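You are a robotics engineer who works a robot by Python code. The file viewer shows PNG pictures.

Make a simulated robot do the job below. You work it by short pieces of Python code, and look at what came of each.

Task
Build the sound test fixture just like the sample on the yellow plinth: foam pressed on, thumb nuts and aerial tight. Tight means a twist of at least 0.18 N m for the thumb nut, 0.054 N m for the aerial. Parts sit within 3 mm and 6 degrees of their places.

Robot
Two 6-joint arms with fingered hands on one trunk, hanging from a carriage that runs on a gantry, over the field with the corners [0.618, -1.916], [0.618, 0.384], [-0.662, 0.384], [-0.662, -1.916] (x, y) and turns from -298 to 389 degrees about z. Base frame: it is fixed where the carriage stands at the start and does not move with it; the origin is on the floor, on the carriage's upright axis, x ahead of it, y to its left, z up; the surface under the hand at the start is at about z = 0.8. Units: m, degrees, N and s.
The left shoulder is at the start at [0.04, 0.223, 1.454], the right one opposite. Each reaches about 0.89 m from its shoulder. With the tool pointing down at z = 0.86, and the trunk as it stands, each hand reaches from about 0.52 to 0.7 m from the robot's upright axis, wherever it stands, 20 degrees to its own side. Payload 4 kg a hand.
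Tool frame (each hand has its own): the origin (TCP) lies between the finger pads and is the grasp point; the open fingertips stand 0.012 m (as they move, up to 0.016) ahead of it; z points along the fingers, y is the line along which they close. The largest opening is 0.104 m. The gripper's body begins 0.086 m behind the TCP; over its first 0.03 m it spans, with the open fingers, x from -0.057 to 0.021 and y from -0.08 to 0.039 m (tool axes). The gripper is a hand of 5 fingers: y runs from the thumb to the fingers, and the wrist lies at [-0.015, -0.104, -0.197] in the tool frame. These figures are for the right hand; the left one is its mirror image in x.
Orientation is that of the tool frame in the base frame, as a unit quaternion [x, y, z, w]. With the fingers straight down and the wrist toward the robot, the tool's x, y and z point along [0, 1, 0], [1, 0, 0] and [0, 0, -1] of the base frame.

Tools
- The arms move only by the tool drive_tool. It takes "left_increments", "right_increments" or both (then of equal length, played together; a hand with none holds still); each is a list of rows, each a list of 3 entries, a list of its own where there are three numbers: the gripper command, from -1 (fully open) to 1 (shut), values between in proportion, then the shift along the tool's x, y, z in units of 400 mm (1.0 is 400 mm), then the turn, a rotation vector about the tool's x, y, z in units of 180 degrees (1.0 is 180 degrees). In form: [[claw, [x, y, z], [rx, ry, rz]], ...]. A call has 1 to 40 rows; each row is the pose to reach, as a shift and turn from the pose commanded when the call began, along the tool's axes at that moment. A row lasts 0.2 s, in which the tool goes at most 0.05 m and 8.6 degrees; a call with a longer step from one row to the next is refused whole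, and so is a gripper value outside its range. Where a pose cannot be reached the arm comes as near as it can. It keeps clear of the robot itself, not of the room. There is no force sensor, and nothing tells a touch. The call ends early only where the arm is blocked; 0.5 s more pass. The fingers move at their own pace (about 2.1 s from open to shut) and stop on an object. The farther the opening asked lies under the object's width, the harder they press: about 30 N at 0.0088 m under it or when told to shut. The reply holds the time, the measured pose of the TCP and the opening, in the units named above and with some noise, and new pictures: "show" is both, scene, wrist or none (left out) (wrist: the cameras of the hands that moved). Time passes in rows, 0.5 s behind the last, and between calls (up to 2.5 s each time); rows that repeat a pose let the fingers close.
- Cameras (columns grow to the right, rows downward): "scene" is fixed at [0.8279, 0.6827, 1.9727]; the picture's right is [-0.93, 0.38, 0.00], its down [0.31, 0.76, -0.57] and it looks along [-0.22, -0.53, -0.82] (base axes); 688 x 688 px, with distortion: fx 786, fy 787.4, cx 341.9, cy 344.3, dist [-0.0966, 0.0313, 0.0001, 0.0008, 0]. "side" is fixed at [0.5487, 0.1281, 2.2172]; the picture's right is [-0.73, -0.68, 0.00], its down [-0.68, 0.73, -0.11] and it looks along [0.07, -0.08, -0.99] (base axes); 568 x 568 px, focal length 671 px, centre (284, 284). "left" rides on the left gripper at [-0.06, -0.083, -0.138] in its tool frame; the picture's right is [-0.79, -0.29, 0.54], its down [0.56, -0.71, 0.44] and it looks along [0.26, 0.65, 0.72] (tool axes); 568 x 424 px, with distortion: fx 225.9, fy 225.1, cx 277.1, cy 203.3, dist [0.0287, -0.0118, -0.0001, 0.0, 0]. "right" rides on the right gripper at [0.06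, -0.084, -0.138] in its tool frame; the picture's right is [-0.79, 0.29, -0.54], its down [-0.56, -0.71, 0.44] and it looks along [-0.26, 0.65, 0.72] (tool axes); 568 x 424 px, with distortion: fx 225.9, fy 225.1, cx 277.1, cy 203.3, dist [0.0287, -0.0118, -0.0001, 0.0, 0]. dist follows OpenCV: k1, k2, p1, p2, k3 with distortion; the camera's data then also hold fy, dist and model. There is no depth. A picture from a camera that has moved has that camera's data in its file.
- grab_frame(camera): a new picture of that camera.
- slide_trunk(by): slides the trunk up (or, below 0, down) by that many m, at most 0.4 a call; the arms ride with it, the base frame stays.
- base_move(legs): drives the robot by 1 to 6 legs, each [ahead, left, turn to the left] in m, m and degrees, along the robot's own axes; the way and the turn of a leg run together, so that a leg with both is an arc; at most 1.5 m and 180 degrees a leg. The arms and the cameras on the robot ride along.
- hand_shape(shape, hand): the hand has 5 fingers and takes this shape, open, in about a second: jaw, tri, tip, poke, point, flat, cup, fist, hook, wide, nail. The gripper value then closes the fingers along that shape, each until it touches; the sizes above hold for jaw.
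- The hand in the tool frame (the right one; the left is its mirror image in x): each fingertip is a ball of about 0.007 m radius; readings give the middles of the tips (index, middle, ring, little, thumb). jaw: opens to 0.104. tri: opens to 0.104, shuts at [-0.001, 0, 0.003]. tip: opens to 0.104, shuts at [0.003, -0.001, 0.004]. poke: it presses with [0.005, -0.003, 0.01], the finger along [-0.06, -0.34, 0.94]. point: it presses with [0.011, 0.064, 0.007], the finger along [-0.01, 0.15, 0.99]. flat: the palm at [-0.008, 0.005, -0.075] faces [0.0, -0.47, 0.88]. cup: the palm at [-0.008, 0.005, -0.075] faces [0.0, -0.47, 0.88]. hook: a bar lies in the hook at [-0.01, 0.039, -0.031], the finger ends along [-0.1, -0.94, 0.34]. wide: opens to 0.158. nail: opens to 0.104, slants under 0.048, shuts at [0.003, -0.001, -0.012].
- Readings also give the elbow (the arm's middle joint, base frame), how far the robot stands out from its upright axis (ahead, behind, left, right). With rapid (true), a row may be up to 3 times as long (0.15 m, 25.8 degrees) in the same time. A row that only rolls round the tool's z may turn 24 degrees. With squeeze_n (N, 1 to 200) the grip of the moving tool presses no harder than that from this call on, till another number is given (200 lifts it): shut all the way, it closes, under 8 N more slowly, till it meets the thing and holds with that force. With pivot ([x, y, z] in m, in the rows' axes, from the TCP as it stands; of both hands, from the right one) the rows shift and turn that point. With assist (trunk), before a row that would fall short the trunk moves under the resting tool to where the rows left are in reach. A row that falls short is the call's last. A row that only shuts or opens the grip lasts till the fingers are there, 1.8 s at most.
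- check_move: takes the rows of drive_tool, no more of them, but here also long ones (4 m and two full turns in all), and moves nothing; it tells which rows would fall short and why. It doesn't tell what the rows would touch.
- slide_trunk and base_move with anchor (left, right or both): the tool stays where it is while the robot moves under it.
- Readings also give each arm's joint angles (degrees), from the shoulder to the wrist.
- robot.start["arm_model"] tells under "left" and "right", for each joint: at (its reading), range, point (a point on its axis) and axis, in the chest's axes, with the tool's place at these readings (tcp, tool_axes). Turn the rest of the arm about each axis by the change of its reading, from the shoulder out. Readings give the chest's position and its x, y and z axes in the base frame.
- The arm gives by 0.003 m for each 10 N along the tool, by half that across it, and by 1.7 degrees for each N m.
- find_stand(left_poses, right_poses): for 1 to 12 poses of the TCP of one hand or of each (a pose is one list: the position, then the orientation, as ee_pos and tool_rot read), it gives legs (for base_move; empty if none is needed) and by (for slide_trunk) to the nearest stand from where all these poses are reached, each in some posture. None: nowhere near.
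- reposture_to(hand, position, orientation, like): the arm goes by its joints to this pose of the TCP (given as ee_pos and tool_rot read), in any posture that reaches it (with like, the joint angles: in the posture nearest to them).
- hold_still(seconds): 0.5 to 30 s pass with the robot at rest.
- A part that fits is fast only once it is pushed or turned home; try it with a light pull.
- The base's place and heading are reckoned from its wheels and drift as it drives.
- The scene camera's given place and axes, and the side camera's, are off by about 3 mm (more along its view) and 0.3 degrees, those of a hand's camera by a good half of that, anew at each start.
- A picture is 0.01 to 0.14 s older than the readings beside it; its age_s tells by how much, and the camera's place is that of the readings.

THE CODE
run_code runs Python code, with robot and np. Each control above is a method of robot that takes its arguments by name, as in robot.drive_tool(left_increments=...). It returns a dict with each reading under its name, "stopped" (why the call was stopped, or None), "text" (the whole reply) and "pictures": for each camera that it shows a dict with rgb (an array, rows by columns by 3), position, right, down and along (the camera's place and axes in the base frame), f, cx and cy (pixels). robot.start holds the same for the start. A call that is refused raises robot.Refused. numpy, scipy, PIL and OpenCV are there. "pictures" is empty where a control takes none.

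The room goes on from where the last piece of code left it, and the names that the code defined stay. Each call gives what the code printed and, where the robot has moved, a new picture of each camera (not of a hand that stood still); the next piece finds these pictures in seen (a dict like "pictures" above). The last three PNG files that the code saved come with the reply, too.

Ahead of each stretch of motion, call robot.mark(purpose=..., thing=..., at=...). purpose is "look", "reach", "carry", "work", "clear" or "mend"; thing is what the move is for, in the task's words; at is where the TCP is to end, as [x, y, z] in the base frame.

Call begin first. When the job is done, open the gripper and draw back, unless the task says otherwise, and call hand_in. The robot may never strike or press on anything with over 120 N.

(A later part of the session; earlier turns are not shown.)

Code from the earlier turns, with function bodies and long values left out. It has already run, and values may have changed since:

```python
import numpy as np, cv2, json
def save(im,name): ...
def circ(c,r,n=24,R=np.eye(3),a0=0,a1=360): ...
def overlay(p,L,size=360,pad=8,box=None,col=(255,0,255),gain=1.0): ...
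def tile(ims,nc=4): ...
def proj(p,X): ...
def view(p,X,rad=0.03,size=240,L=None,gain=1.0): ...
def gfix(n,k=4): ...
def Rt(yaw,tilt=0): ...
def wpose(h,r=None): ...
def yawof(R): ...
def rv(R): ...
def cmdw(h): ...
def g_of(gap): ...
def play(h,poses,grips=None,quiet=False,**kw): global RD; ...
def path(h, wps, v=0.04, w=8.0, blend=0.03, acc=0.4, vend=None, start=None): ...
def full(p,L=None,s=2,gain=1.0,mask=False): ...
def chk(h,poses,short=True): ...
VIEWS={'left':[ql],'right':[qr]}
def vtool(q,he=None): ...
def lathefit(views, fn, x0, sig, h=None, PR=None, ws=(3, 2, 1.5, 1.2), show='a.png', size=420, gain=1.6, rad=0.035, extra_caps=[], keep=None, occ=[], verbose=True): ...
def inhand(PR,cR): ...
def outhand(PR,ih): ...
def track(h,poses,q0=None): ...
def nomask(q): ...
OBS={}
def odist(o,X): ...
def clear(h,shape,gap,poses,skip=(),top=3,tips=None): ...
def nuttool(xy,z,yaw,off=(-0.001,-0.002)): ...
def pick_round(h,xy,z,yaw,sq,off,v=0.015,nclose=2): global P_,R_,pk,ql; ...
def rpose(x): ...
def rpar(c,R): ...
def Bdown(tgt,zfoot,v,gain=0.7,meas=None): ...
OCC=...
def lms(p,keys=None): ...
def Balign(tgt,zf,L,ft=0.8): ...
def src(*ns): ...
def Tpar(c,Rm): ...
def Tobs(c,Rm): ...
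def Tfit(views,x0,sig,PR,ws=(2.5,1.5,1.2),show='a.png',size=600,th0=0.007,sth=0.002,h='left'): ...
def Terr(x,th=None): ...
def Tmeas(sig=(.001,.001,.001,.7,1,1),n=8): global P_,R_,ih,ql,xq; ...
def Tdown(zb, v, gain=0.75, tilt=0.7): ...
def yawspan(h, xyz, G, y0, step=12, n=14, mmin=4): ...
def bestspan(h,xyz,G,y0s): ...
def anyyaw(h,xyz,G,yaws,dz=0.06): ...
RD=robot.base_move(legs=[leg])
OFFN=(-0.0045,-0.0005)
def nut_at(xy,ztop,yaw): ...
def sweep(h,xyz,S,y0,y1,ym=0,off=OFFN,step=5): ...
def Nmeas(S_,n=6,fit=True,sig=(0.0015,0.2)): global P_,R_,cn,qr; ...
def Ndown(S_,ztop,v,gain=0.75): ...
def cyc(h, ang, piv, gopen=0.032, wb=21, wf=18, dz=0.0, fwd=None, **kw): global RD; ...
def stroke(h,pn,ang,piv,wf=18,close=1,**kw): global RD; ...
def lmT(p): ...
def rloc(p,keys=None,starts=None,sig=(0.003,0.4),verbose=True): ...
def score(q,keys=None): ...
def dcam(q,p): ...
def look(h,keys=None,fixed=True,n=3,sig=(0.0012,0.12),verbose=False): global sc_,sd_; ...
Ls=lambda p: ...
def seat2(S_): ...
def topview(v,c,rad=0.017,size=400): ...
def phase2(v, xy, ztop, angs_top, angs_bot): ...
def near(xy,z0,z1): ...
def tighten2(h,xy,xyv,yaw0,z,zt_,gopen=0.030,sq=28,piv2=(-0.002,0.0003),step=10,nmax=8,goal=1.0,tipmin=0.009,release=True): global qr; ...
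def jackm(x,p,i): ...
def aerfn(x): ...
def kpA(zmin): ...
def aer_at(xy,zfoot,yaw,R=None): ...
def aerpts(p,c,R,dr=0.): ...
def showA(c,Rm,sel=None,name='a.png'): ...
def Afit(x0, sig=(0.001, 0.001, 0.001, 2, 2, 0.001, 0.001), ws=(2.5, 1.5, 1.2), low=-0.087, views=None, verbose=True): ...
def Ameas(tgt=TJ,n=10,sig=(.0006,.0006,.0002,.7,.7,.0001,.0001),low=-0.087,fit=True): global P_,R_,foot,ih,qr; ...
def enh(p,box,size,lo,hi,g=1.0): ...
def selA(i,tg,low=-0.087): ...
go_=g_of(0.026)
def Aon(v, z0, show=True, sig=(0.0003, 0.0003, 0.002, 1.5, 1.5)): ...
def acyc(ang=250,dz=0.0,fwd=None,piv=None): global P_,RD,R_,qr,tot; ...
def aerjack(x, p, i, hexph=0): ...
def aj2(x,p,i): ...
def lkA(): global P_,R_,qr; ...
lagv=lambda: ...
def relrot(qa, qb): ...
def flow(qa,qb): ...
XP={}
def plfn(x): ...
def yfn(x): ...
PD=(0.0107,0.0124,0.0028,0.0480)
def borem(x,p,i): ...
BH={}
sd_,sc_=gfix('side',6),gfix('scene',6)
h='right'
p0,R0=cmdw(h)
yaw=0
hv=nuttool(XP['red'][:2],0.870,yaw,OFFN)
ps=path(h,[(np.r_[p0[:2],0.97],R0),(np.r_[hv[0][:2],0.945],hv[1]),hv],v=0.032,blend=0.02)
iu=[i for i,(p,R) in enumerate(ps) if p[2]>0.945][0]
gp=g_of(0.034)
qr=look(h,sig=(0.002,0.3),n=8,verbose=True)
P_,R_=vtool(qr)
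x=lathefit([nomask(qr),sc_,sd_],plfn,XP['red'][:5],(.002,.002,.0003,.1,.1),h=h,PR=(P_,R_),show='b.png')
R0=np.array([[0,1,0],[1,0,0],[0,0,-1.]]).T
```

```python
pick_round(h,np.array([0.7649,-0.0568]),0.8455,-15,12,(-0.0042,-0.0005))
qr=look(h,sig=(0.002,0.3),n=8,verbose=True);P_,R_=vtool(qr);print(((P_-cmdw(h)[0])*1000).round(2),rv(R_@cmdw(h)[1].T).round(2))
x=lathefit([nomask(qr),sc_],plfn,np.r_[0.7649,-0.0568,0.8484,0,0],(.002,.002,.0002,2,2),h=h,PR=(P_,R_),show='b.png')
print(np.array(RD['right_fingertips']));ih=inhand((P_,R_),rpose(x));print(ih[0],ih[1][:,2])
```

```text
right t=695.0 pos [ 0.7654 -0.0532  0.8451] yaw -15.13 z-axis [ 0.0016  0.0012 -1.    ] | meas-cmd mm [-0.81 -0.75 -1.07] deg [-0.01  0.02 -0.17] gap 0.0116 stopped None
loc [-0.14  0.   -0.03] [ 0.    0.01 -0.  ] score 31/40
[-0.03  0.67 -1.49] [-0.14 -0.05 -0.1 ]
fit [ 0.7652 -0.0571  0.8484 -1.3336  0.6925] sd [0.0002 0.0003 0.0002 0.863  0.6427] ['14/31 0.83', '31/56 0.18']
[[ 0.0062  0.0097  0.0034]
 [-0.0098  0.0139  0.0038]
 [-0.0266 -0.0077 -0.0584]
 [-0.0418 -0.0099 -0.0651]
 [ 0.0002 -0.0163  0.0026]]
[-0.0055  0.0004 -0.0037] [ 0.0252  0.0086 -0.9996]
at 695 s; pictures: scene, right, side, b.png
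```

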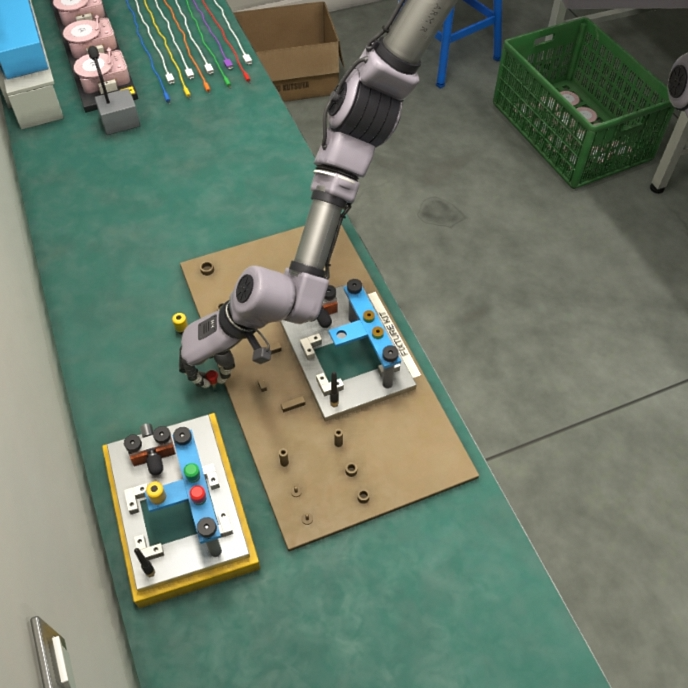

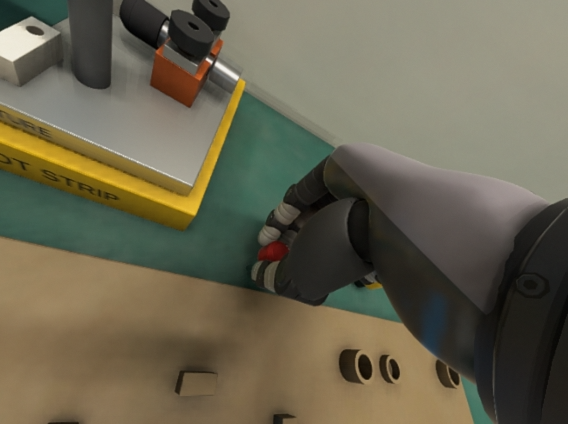

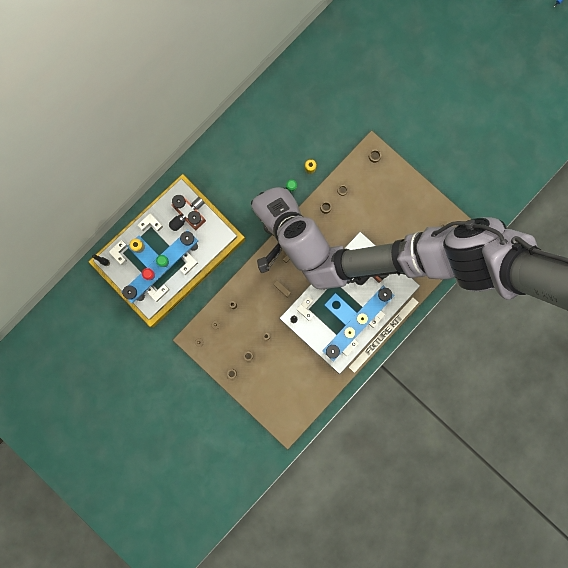

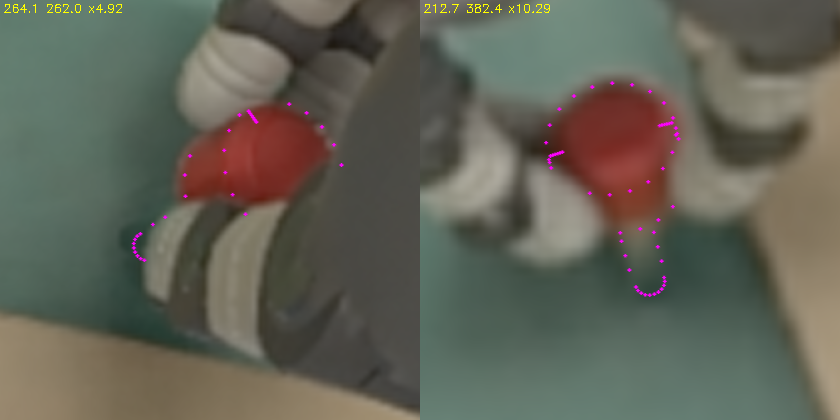

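```python
ih=inhand((P_,R_),rpose(np.r_[0.7650,-0.0569,0.8484,0,0]));print(ih[0]);ih=(np.array([-0.0052,-0.0005,-0.0033]),ih[1])
OBS.pop('red');OCC.remove('red')
TB=np.array(BH['red'][:3]);Rh=Rt(-15)
hv=(TB+[0,0,0.006+0.048]-Rh@ih[0],Rh)
pc,Rc=cmdw(h)
ps=path(h,[(pc+[0,0,0.04],Rc),(np.r_[0.70,-0.04,0.99],Rh),(hv[0]+[0,0,0.022],Rh),hv],v=0.03,blend=0.02)
print(len(ps),clear(h,'tri',0.014,ps,top=4),track(h,ps)[1].min())
tips=np.array([p+R@(ih[0]+[0,0,0.048]) for p,R in ps]);print(sorted([(round(odist(o,tips).min()*1000,1),k) for k,o in OBS.items()])[:5])
print(chk(h,ps))
robot.mark(purpose='carry',thing='red plunger',at=[float(v) for v in hv[0]-[0,0,0.041]])
play(h,ps)
qr=look(h,sig=(0.002,0.3),n=10,verbose=True);P_,R_=vtool(qr);print(((P_-cmdw(h)[0])*1000).round(2),rv(R_@cmdw(h)[1].T).round(2))
c,Rm=outhand((P_,R_),ih);print(c,c+Rm@[0,0,-0.048]-TB)
save(full(qr,lms(qr),gain=1.4),'a.png')
save(tile([view(p,TB+[0,0,0.02],0.045,600,None,1.4) for p in (qr,sc_)],2),'b.png')
print(np.array(RD['right_fingertips']))
```

```text
[-0.0053  0.0002 -0.0037]
15 [('board', 35.6, 'th0'), ('bushR', 39.8, 'mid0'), ('nut4', 43.7, 'th0'), ('bushG', 43.8, 'mid0')] 9.886428520301136
[(np.float64(6.0), 'bushR'), (np.float64(12.7), 'table'), (np.float64(15.0), 'T1'), (np.float64(16.4), 'T2'), (np.float64(19.5), 'board')]
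every row is in reach
right fingertips at the last pose, as now bent (base frame): [[0.502, 0.018, 0.968], [0.502, 0.002, 0.968], [0.478, -0.008, 1.03], [0.471, -0.023, 1.037], [0.476, 0.019, 0.969]]
right t=698.5 pos [0.4921 0.0167 0.9711] yaw -15.13 z-axis [ 0.0016  0.0012 -1.    ] | meas-cmd mm [ 0.55  1.09 -1.05] deg [ 0.07 -0.09 -0.13] gap 0.0106 stopped None
loc [0.16 0.08 0.87] [0.01 0.17 0.03] score 307/422
[ 0.6   0.73 -0.03] [-0.11 -0.04 -0.02]
[0.4903 0.0114 0.9755] [0.0005 0.0007 0.006 ]
[[ 0.0062  0.0097  0.0034]
 [-0.0098  0.0139  0.0038]
 [-0.0279 -0.0049 -0.0665]
 [-0.0425 -0.0073 -0.0711]
 [-0.0005 -0.0151  0.0026]]
at 699 s; pictures: scene, right, side, a.png, b.png
```

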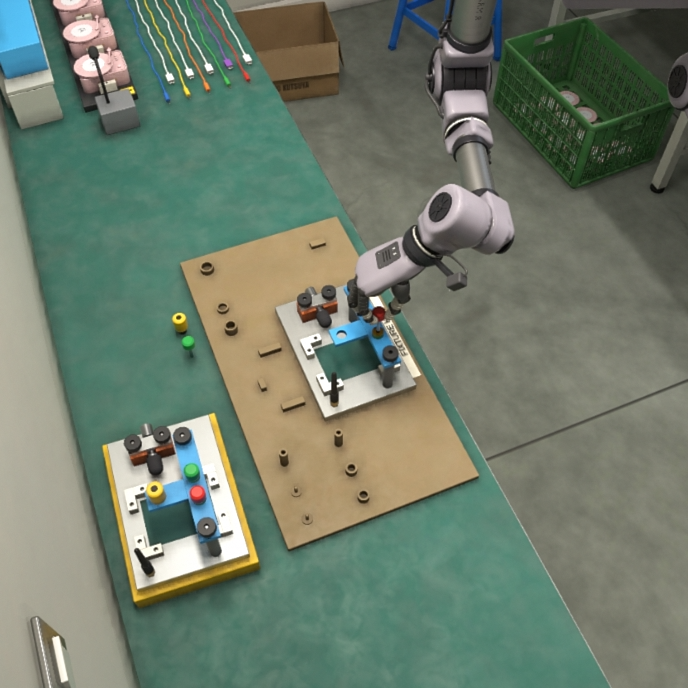

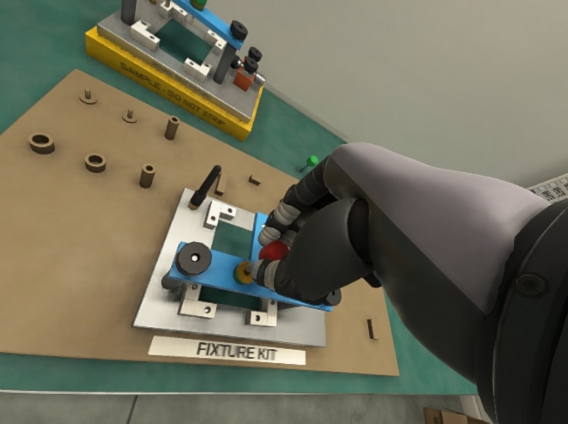

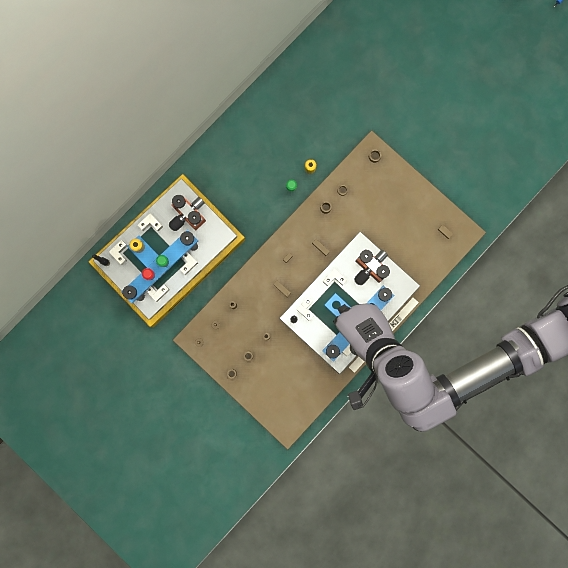

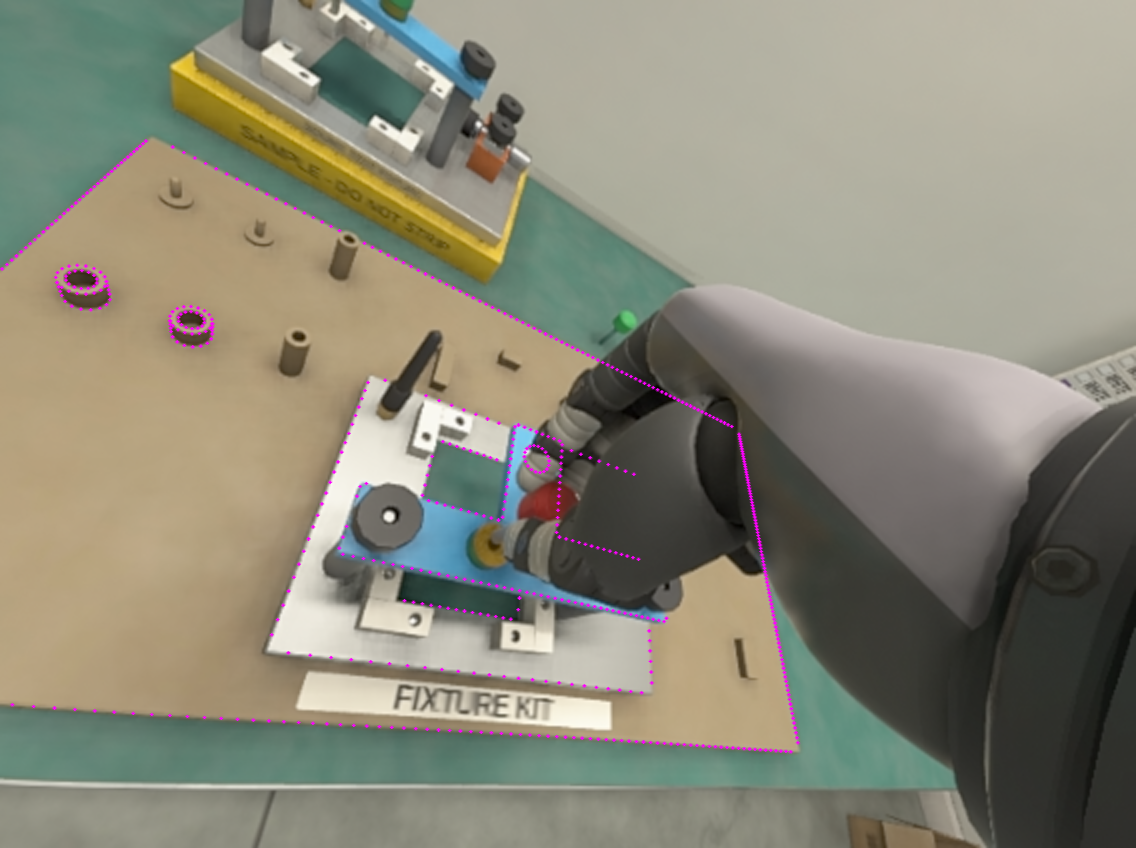

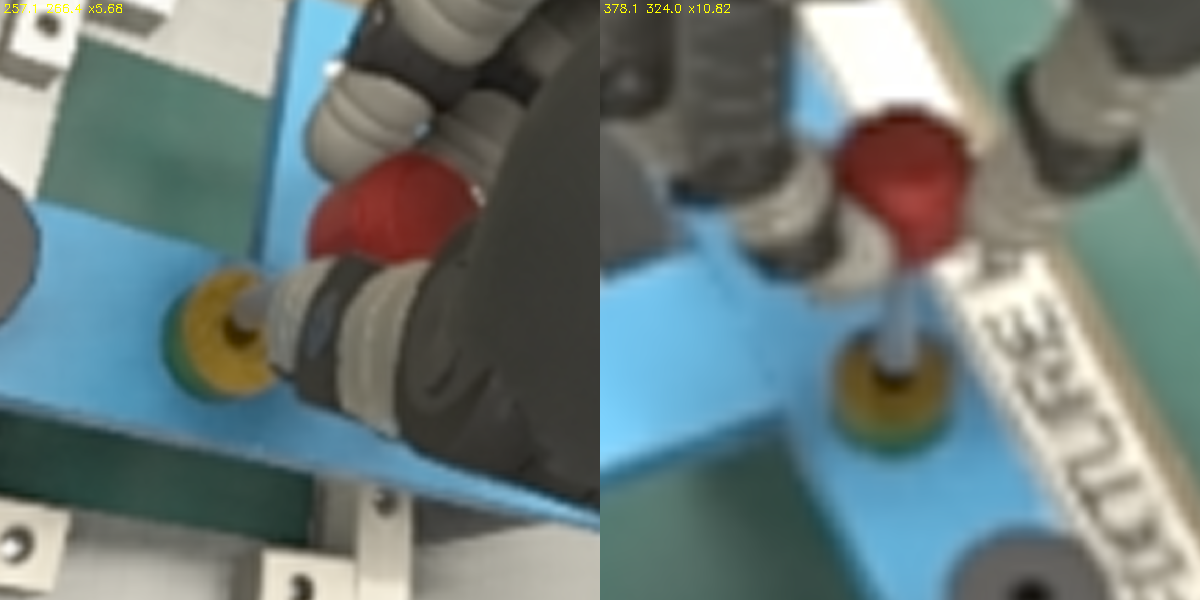

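```python
def bushfn(x):
    c,R=rpose(np.r_[x[:3],0,0]);return c,R,[(-0.009,0,x[3],x[3])],[(0,x[3]),(-0.009,x[3])]
def Pfit(x0,sig,views,show='a.png',ws=(2,1.5,1.2),verbose=True,size=600):
    return lathefit(views,plfn,x0,sig,h=h,PR=(P_,R_),ws=ws,show=show,size=size,rad=0.04,gain=1.4,verbose=verbose)
sc_=gfix('scene',16)
V=[nomask(qr),sc_]
x0=np.r_[rpar(c,Rm),PD]
x=Pfit(x0,(.0008,.0008,.0003,2,2,.0001,.0001,.0002,.0005),V)
c2,R2=rpose(x);foot=c2+R2@[0,0,-x[8]];print('foot-bush',((foot-TB)*1000).round(2),inhand((P_,R_),(c2,R2))[0])
xs=x.copy()
for i,vv in enumerate(V):
    xb=lathefit([vv],bushfn,np.r_[TB,0.01],(.001,.001,.00005,.0002),h=h,PR=(P_,R_),ws=(2,1.5,1.2),show='b%d.png'%i,size=500,rad=0.02,occ=[plfn(x)[:3]])
```

```text
fit [0.491  0.0109 0.9756 1.1723 1.1336 0.0108 0.0124 0.0027 0.0479] sd [0.0002 0.0002 0.0002 0.4896 0.3125 0.0001 0.0001 0.0001 0.0004] ['18/30 0.36', '32/45 0.11']
foot-bush [0.28 1.18 6.23] [-0.0056  0.0002 -0.0034]
fit [0.4897 0.0108 0.9215 0.0098] sd [0.0001 0.0001 0.     0.0001] ['37/38 0.09']
fit [0.4898 0.0101 0.9215 0.0095] sd [0.0001 0.0002 0.     0.0001] ['33/42 0.09']
at 699 s; pictures: a.png, b0.png, b1.png
```

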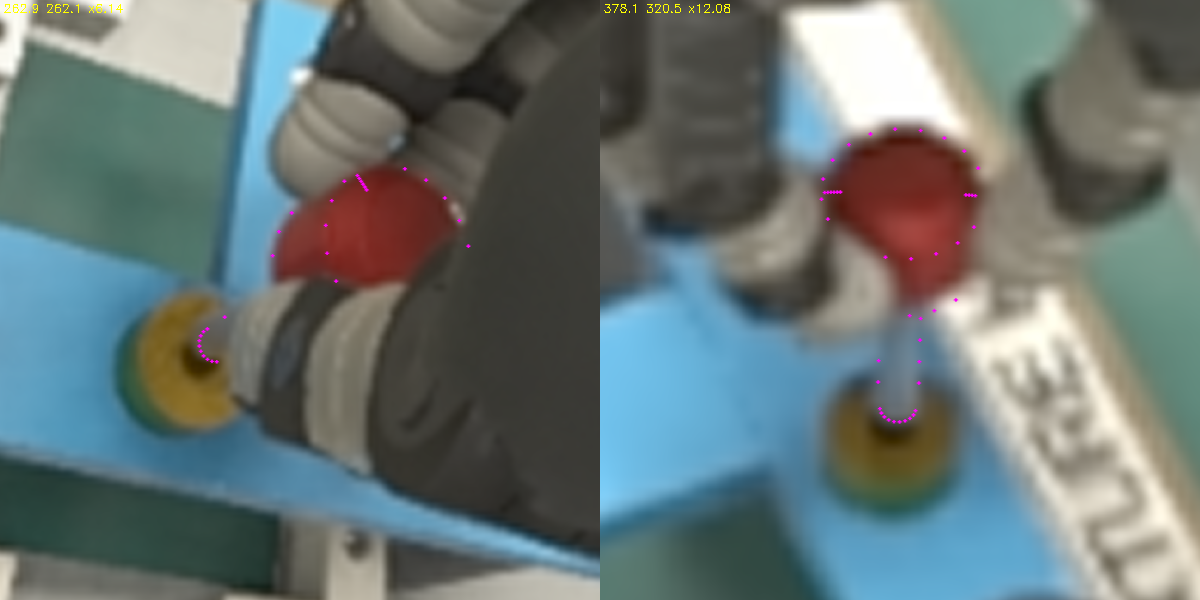

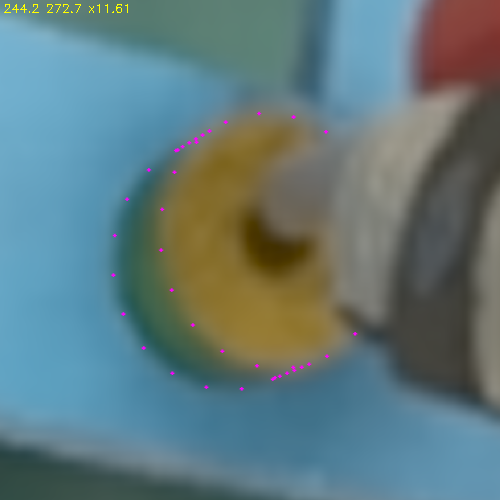

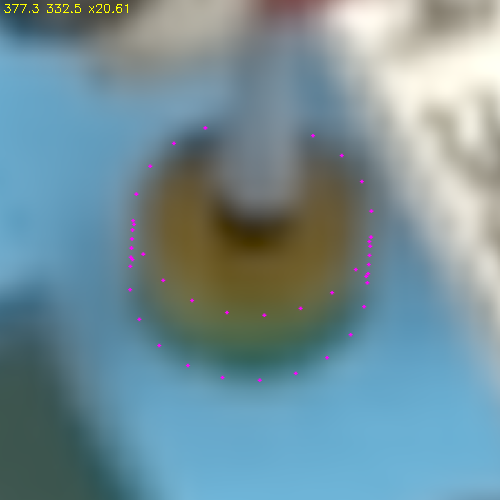

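```python
PDm=xs[5:9].copy();ih=inhand((P_,R_),(c2,R2))
def Pmeas(tgt,fit=True,n=10,sig=(.0004,.0004,.0002,.6,.6),show='a.png'):
    global qr,P_,R_,ih,foot,sc_
    qr=look('right',sig=(0.002,0.3),n=n);P_,R_=vtool(qr);sc_=gfix('scene',12);c,Rm=outhand((P_,R_),ih);f0=c+Rm@[0,0,-PDm[3]]
    fn=lambda x:plfn(np.r_[x[:5],PDm])
    if fit:
        x=lathefit([nomask(qr),sc_],fn,rpar(c,Rm),sig,h='right',PR=(P_,R_),ws=(2,1.5,1.2),show=show,size=600,rad=0.035,gain=1.4,verbose=False,keep=lambda Pw,i:Pw[:,2]>tgt[2]+0.0003)
        c2,R2=rpose(x);ih=inhand((P_,R_),(c2,R2))
    else: c2,R2=c,Rm
    foot=c2+R2@[0,0,-PDm[3]]
    print('foot-bore',((foot-tgt)*1000).round(2),'(pred',((f0-tgt)*1000).round(2),') tilt',rpar(c2,R2)[3:].round(2),'pos-cmd',((P_-cmdw('right')[0])*1000).round(1),'ih',(ih[0]*1000).round(1))
TB=np.array([0.4898,0.0107,0.9215])
Balign(TB,0.0018,PDm[3]);Pmeas(TB)
```

```text
corr [-0.9 -0.5 -4.5] [-0.9 -0.9 -0. ]
foot-bore [-1.19 -0.22  0.91] (pred [-1.03  0.48  0.88] ) tilt [-0.29  0.53] pos-cmd [-0.2  1.1 -0.9] ih [-5.8  0.2 -3.4]
at 699 s; pictures: scene, right, side, a.png
```

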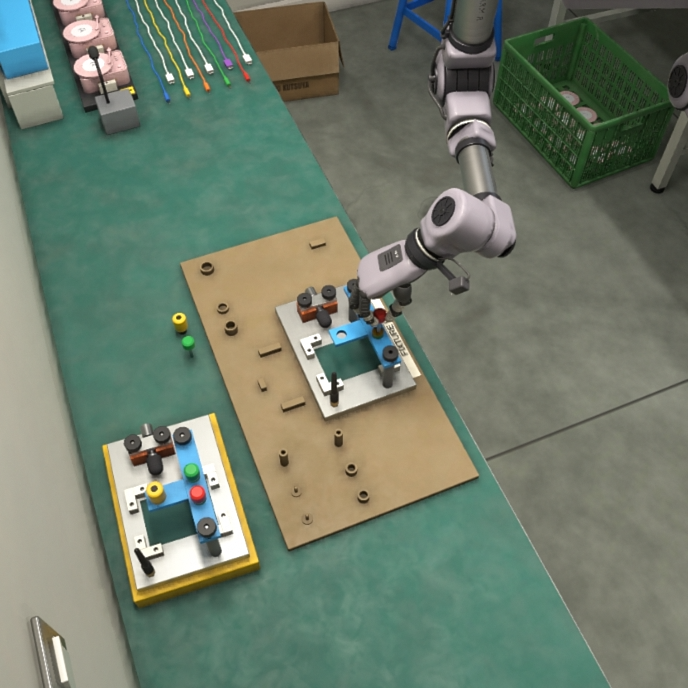

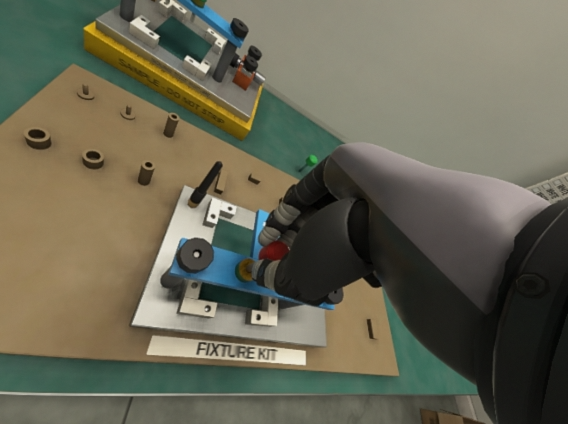

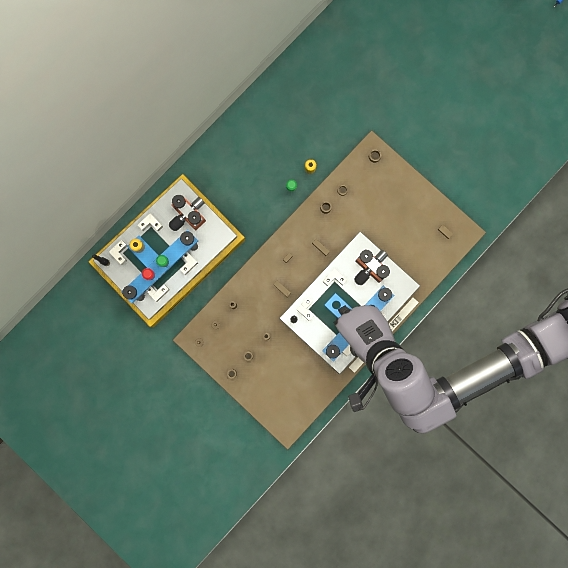

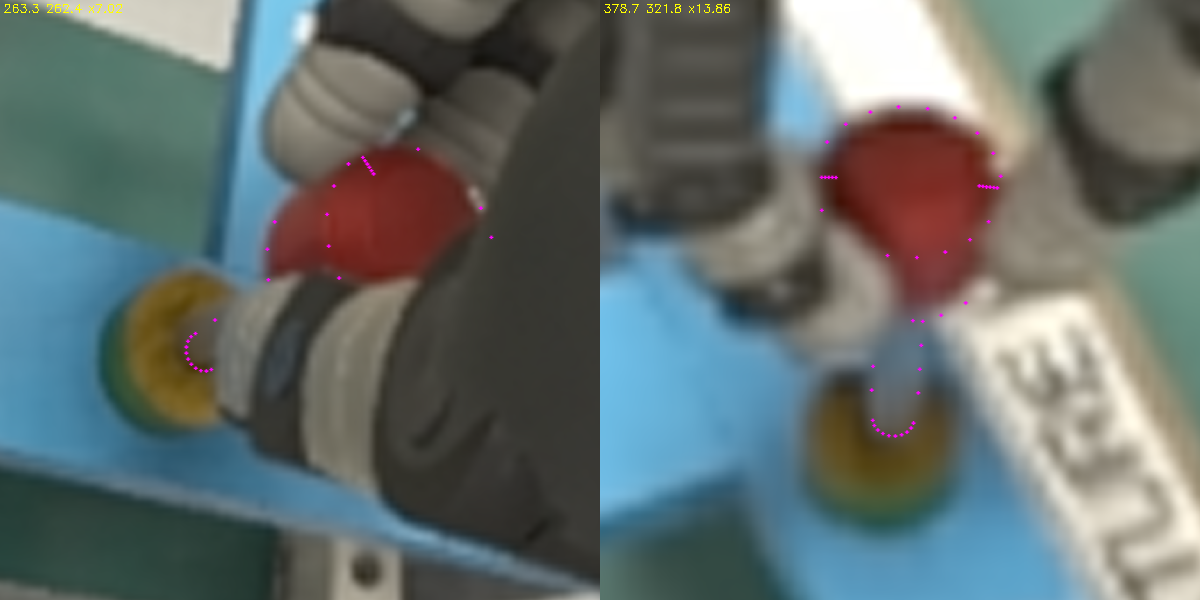

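```python
def tipview(tgt,f=None,size=420):
    ims=[]
    for p in (qr,sc_):
        ims+=[view(p,tgt,0.014,size,None,1.5),view(p,tgt,0.014,size,[circ(tgt,0.0031,16),circ(tgt,0.0098,30)],1.5),view(p,tgt,0.014,size,[circ(foot if f is None else f,0.0029,16)],1.5)]
    save(tile(ims,3),'b.png')
tipview(TB)
for i,vv in enumerate([nomask(qr),sc_]):
    xb=lathefit([vv],bushfn,np.r_[TB,0.0098],(.001,.001,.00005,.0002),h=h,PR=(P_,R_),ws=(2,1.5,1.2),show=None,occ=[plfn(np.r_[rpar(*outhand((P_,R_),ih)),PDm])[:3]])
print(wpose(h)[0]-cmdw(h)[0])
```

```text
fit [0.4897 0.0109 0.9215 0.0097] sd [0.0001 0.0001 0.     0.0001] ['36/36 0.15']
fit [0.49   0.0103 0.9215 0.0094] sd [0.0001 0.0002 0.     0.0001] ['31/40 0.09']
[-0.0016  0.002  -0.0011]
at 699 s; pictures: b.png
```

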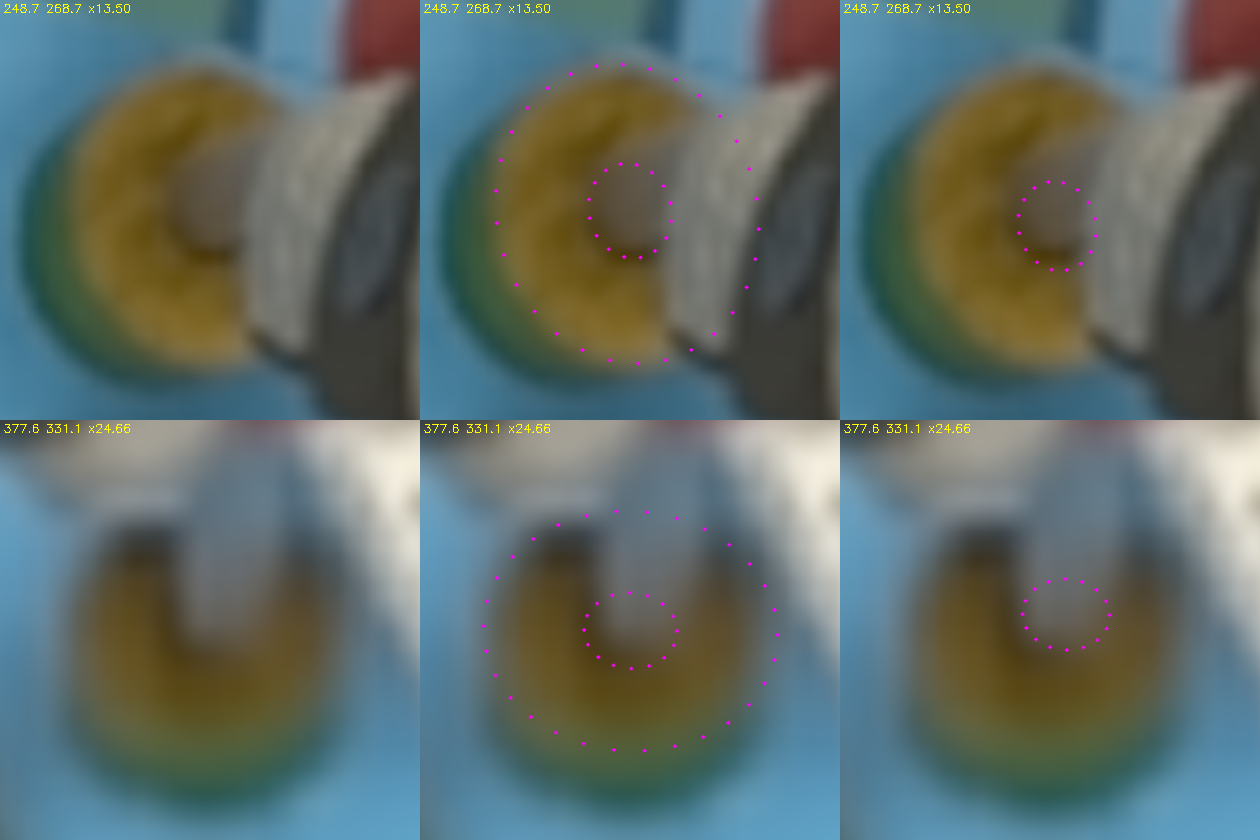

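```python
def chan(p,w):
    q={k:v for k,v in p.items() if k not in('sm','f32','rgb')};f=p['f32'].astype(np.float32)@np.array(w,np.float32)
    q['f32']=np.repeat(f[...,None],3,2);q['rgb']=np.clip(q['f32'],0,255).astype(np.uint8);q['mask']=None;return q
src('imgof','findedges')
q1,q2=VIEWS['right'][-2],VIEWS['right'][-1]
ims=[]
for q in(q1,q2):
    ims+=[overlay(q,[],420,box=(249,268,10),gain=1.4),overlay(chan(q,(0,0,2.2)),[],420,box=(249,268,10)),overlay(chan(q,(1.8,0,0)),[],420,box=(249,268,10))]
save(tile(ims,3),'a.png')
np.set_printoptions(linewidth=200)
print(q2['f32'][261:274,243:254,2].round(0));print(q1['f32'][261:274,243:254,2].round(0))
for q in(q1,q2):
    print(proj(q,TB),[ (proj(q,TB+np.eye(3)[i]*0.001)-proj(q,TB)).round(2) for i in range(3)])
```

```text
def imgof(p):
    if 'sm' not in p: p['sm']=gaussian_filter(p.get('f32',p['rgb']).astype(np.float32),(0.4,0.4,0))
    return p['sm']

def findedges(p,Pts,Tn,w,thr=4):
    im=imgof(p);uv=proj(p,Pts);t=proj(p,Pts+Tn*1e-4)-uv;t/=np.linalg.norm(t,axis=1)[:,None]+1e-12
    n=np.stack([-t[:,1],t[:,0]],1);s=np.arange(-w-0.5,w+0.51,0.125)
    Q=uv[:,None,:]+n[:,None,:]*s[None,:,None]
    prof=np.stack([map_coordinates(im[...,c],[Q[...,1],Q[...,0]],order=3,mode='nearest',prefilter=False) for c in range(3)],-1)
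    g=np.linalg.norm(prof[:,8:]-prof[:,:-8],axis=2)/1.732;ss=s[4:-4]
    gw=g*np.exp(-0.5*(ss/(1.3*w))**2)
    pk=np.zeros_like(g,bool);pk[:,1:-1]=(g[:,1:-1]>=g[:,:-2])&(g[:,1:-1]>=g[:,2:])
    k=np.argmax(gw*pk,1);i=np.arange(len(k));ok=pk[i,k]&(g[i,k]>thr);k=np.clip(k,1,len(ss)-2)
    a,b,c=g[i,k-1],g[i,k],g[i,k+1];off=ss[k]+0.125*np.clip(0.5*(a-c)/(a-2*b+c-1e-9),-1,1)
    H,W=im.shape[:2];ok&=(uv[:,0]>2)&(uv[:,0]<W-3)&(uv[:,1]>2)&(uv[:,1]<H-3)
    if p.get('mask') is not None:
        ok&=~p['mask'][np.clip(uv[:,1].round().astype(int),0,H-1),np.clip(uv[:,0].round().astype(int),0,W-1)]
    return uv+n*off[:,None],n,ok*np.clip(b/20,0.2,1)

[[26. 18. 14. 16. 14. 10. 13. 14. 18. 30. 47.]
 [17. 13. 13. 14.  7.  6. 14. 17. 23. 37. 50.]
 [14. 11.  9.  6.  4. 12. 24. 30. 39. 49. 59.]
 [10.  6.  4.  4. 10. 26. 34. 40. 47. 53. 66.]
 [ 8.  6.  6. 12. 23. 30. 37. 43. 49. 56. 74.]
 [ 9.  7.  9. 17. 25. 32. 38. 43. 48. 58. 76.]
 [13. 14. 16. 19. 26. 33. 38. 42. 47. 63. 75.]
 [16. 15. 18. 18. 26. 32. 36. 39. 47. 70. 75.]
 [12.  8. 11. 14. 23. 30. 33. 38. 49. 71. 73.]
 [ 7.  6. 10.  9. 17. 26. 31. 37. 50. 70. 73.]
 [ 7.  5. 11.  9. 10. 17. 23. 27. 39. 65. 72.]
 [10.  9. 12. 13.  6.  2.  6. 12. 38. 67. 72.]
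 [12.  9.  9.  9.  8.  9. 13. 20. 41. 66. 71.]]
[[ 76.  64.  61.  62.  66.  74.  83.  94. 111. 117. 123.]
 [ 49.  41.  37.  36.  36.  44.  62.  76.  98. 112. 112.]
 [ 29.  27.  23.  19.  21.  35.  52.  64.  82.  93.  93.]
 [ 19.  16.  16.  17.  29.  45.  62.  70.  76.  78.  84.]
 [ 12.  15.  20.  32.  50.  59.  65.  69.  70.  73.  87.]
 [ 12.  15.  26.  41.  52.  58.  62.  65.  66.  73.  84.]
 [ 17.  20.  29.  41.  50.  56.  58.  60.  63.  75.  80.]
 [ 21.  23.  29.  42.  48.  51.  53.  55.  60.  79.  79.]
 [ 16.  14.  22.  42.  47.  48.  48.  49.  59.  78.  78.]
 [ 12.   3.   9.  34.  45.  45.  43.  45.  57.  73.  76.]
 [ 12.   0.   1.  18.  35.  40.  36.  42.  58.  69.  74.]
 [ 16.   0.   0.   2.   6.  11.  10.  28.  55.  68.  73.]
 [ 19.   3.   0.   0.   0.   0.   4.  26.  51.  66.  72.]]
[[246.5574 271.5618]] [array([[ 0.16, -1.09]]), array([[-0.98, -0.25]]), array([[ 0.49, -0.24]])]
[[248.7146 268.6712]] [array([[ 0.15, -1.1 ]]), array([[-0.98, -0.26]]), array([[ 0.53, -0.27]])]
at 699 s; pictures: a.png
```

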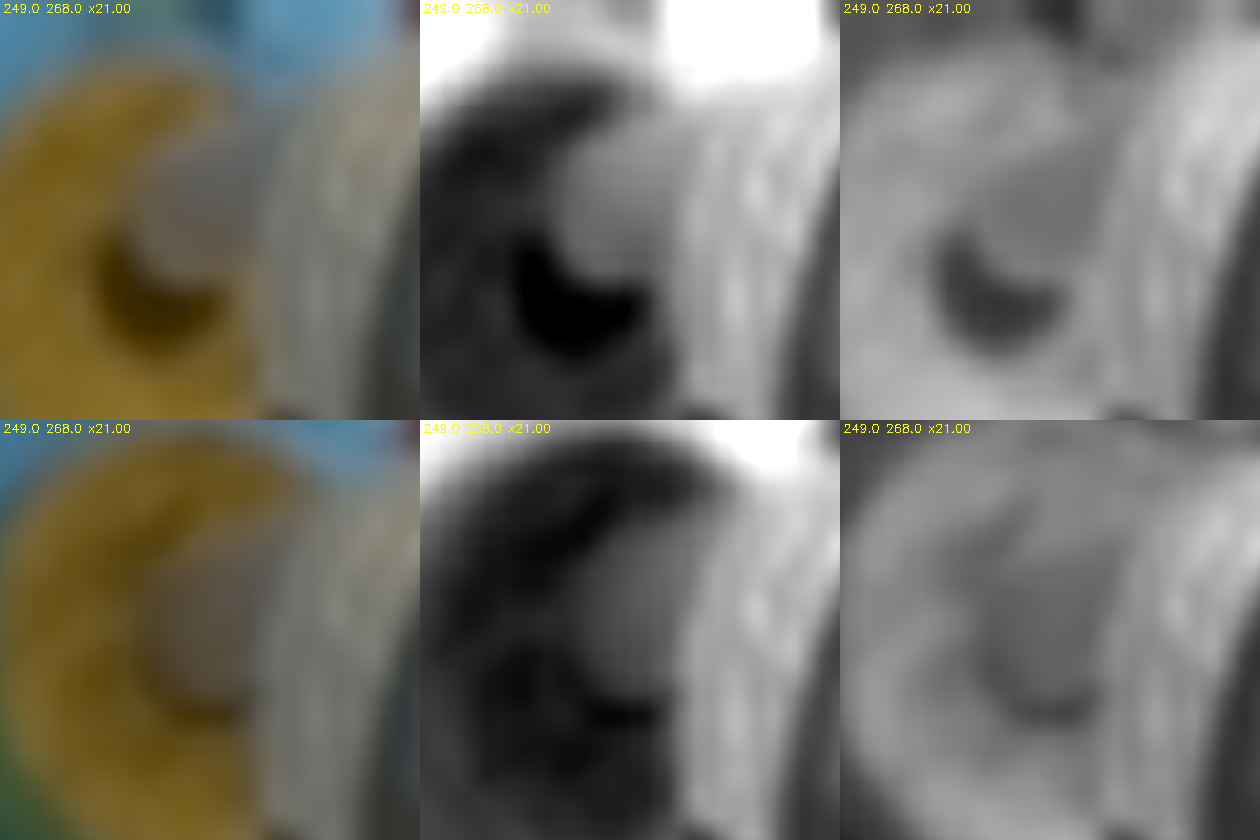

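```python
foot=TB+np.array([-0.0002,0.0007,0.0014])
Pmeas0=lambda t:Pmeas(t,fit=False)
Bdown(TB,-0.0035,0.003,gain=0.8,meas=Pmeas0)
print(wpose(h)[0]-cmdw(h)[0]);tipview(TB)
ims=[overlay(q,[],420,box=(262,258,24),gain=1.4) for q in VIEWS['right'][-3:]];save(tile(ims,3),'a.png')
```

```text
foot-bore [-0.23 -0.51 -3.26] (pred [-0.23 -0.51 -3.26] ) tilt [-0.26  0.5 ] pos-cmd [ 0.5  1.4 -0.2] ih [-5.8  0.2 -3.4]
lag 0.2 mm
[ 0.0006  0.0001 -0.0009]
at 701 s; pictures: scene, right, side, b.png, a.png
```

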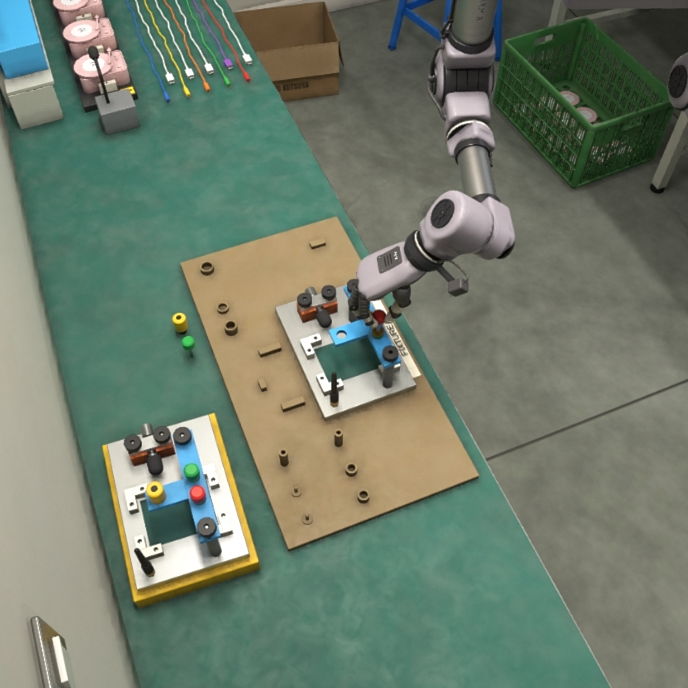

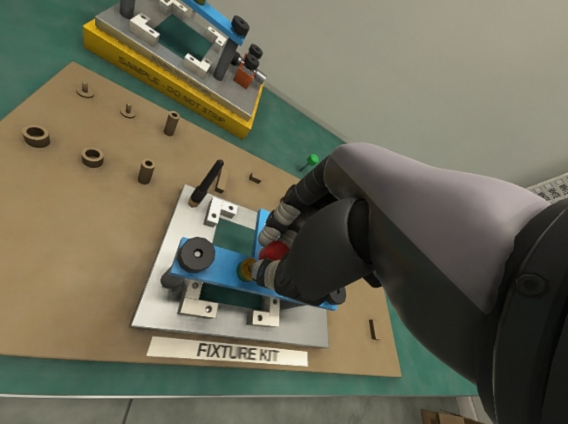

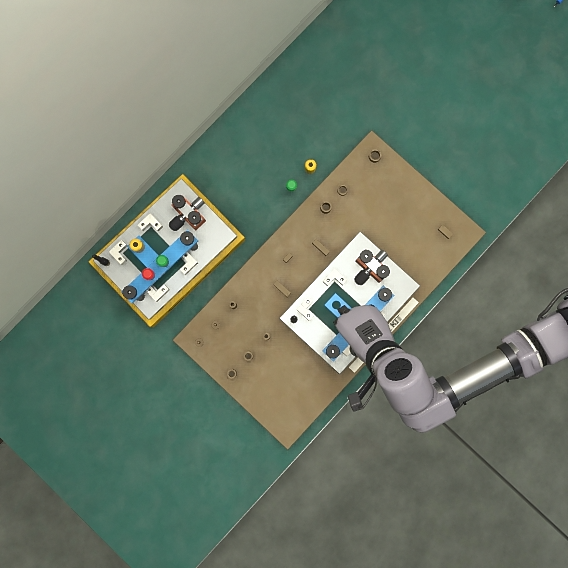

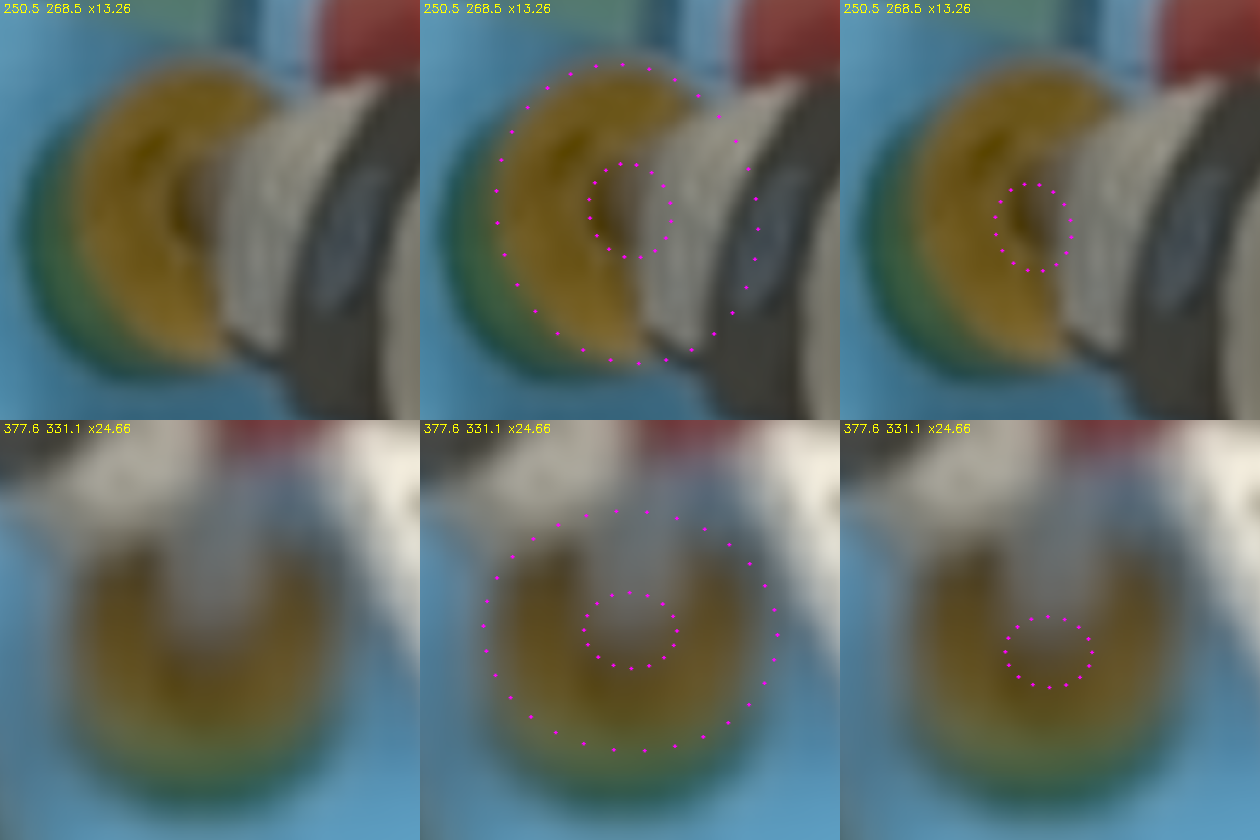

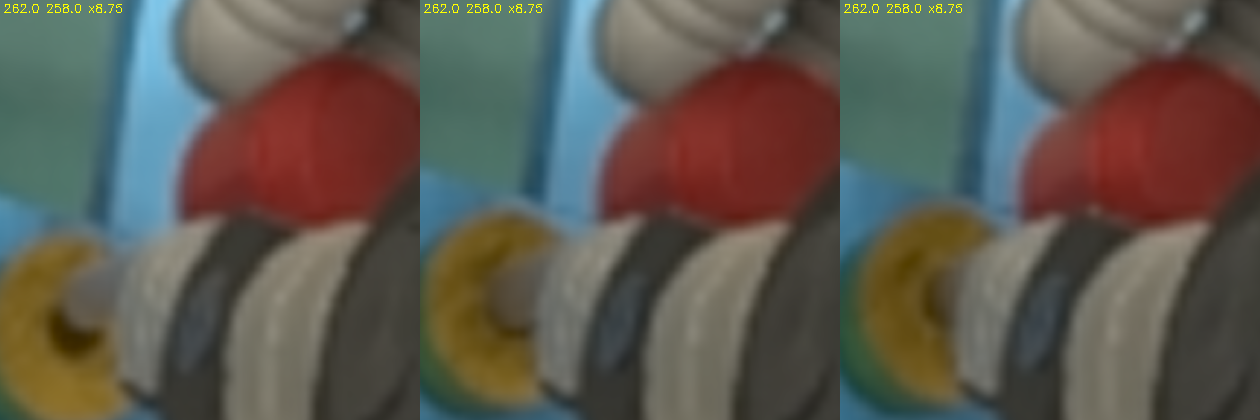

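```python
c,Rm=outhand((P_,R_),ih);print(c-TB)
foot[:2]=c[:2]
Bdown(TB,-0.0345,0.008,gain=0.5,meas=Pmeas0)
print(wpose(h)[0]-cmdw(h)[0]);c,Rm=outhand((P_,R_),ih)
fn=lambda x:plfn(np.r_[x[:5],PDm])
x=lathefit([nomask(qr),sc_],fn,rpar(c,Rm),(.0005,.0005,.001,.5,.5),h='right',PR=(P_,R_),ws=(2,1.5,1.2),show='a.png',size=600,rad=0.04,gain=1.4,keep=lambda Pw,i:Pw[:,2]>TB[2]+0.0003)
print(c,x[:3]-TB,np.array(RD['right_fingertips'])[[0,1,4]])
```

```text
[ 0.0002 -0.0003  0.0446]
foot-bore [ -1.01  -0.57 -35.18] (pred [ -1.01  -0.57 -35.18] ) tilt [-0.26  0.5 ] pos-cmd [-0.2  1.2 -0.9] ih [-5.8  0.2 -3.4]
lag -0.7 mm
[-0.0003  0.0004 -0.0028]
fit [ 0.4893  0.0108  0.9341 -0.3142  0.6292] sd [0.0002 0.0002 0.0004 0.4891 0.492 ] ['8/15 0.15', '15/26 0.31']
[0.4892 0.0104 0.9342] [-0.0005  0.0001  0.0126] [[ 0.0062  0.0097  0.0034]
 [-0.0098  0.0139  0.0038]
 [-0.0005 -0.0151  0.0026]]
at 702 s; pictures: scene, right, side, a.png
```

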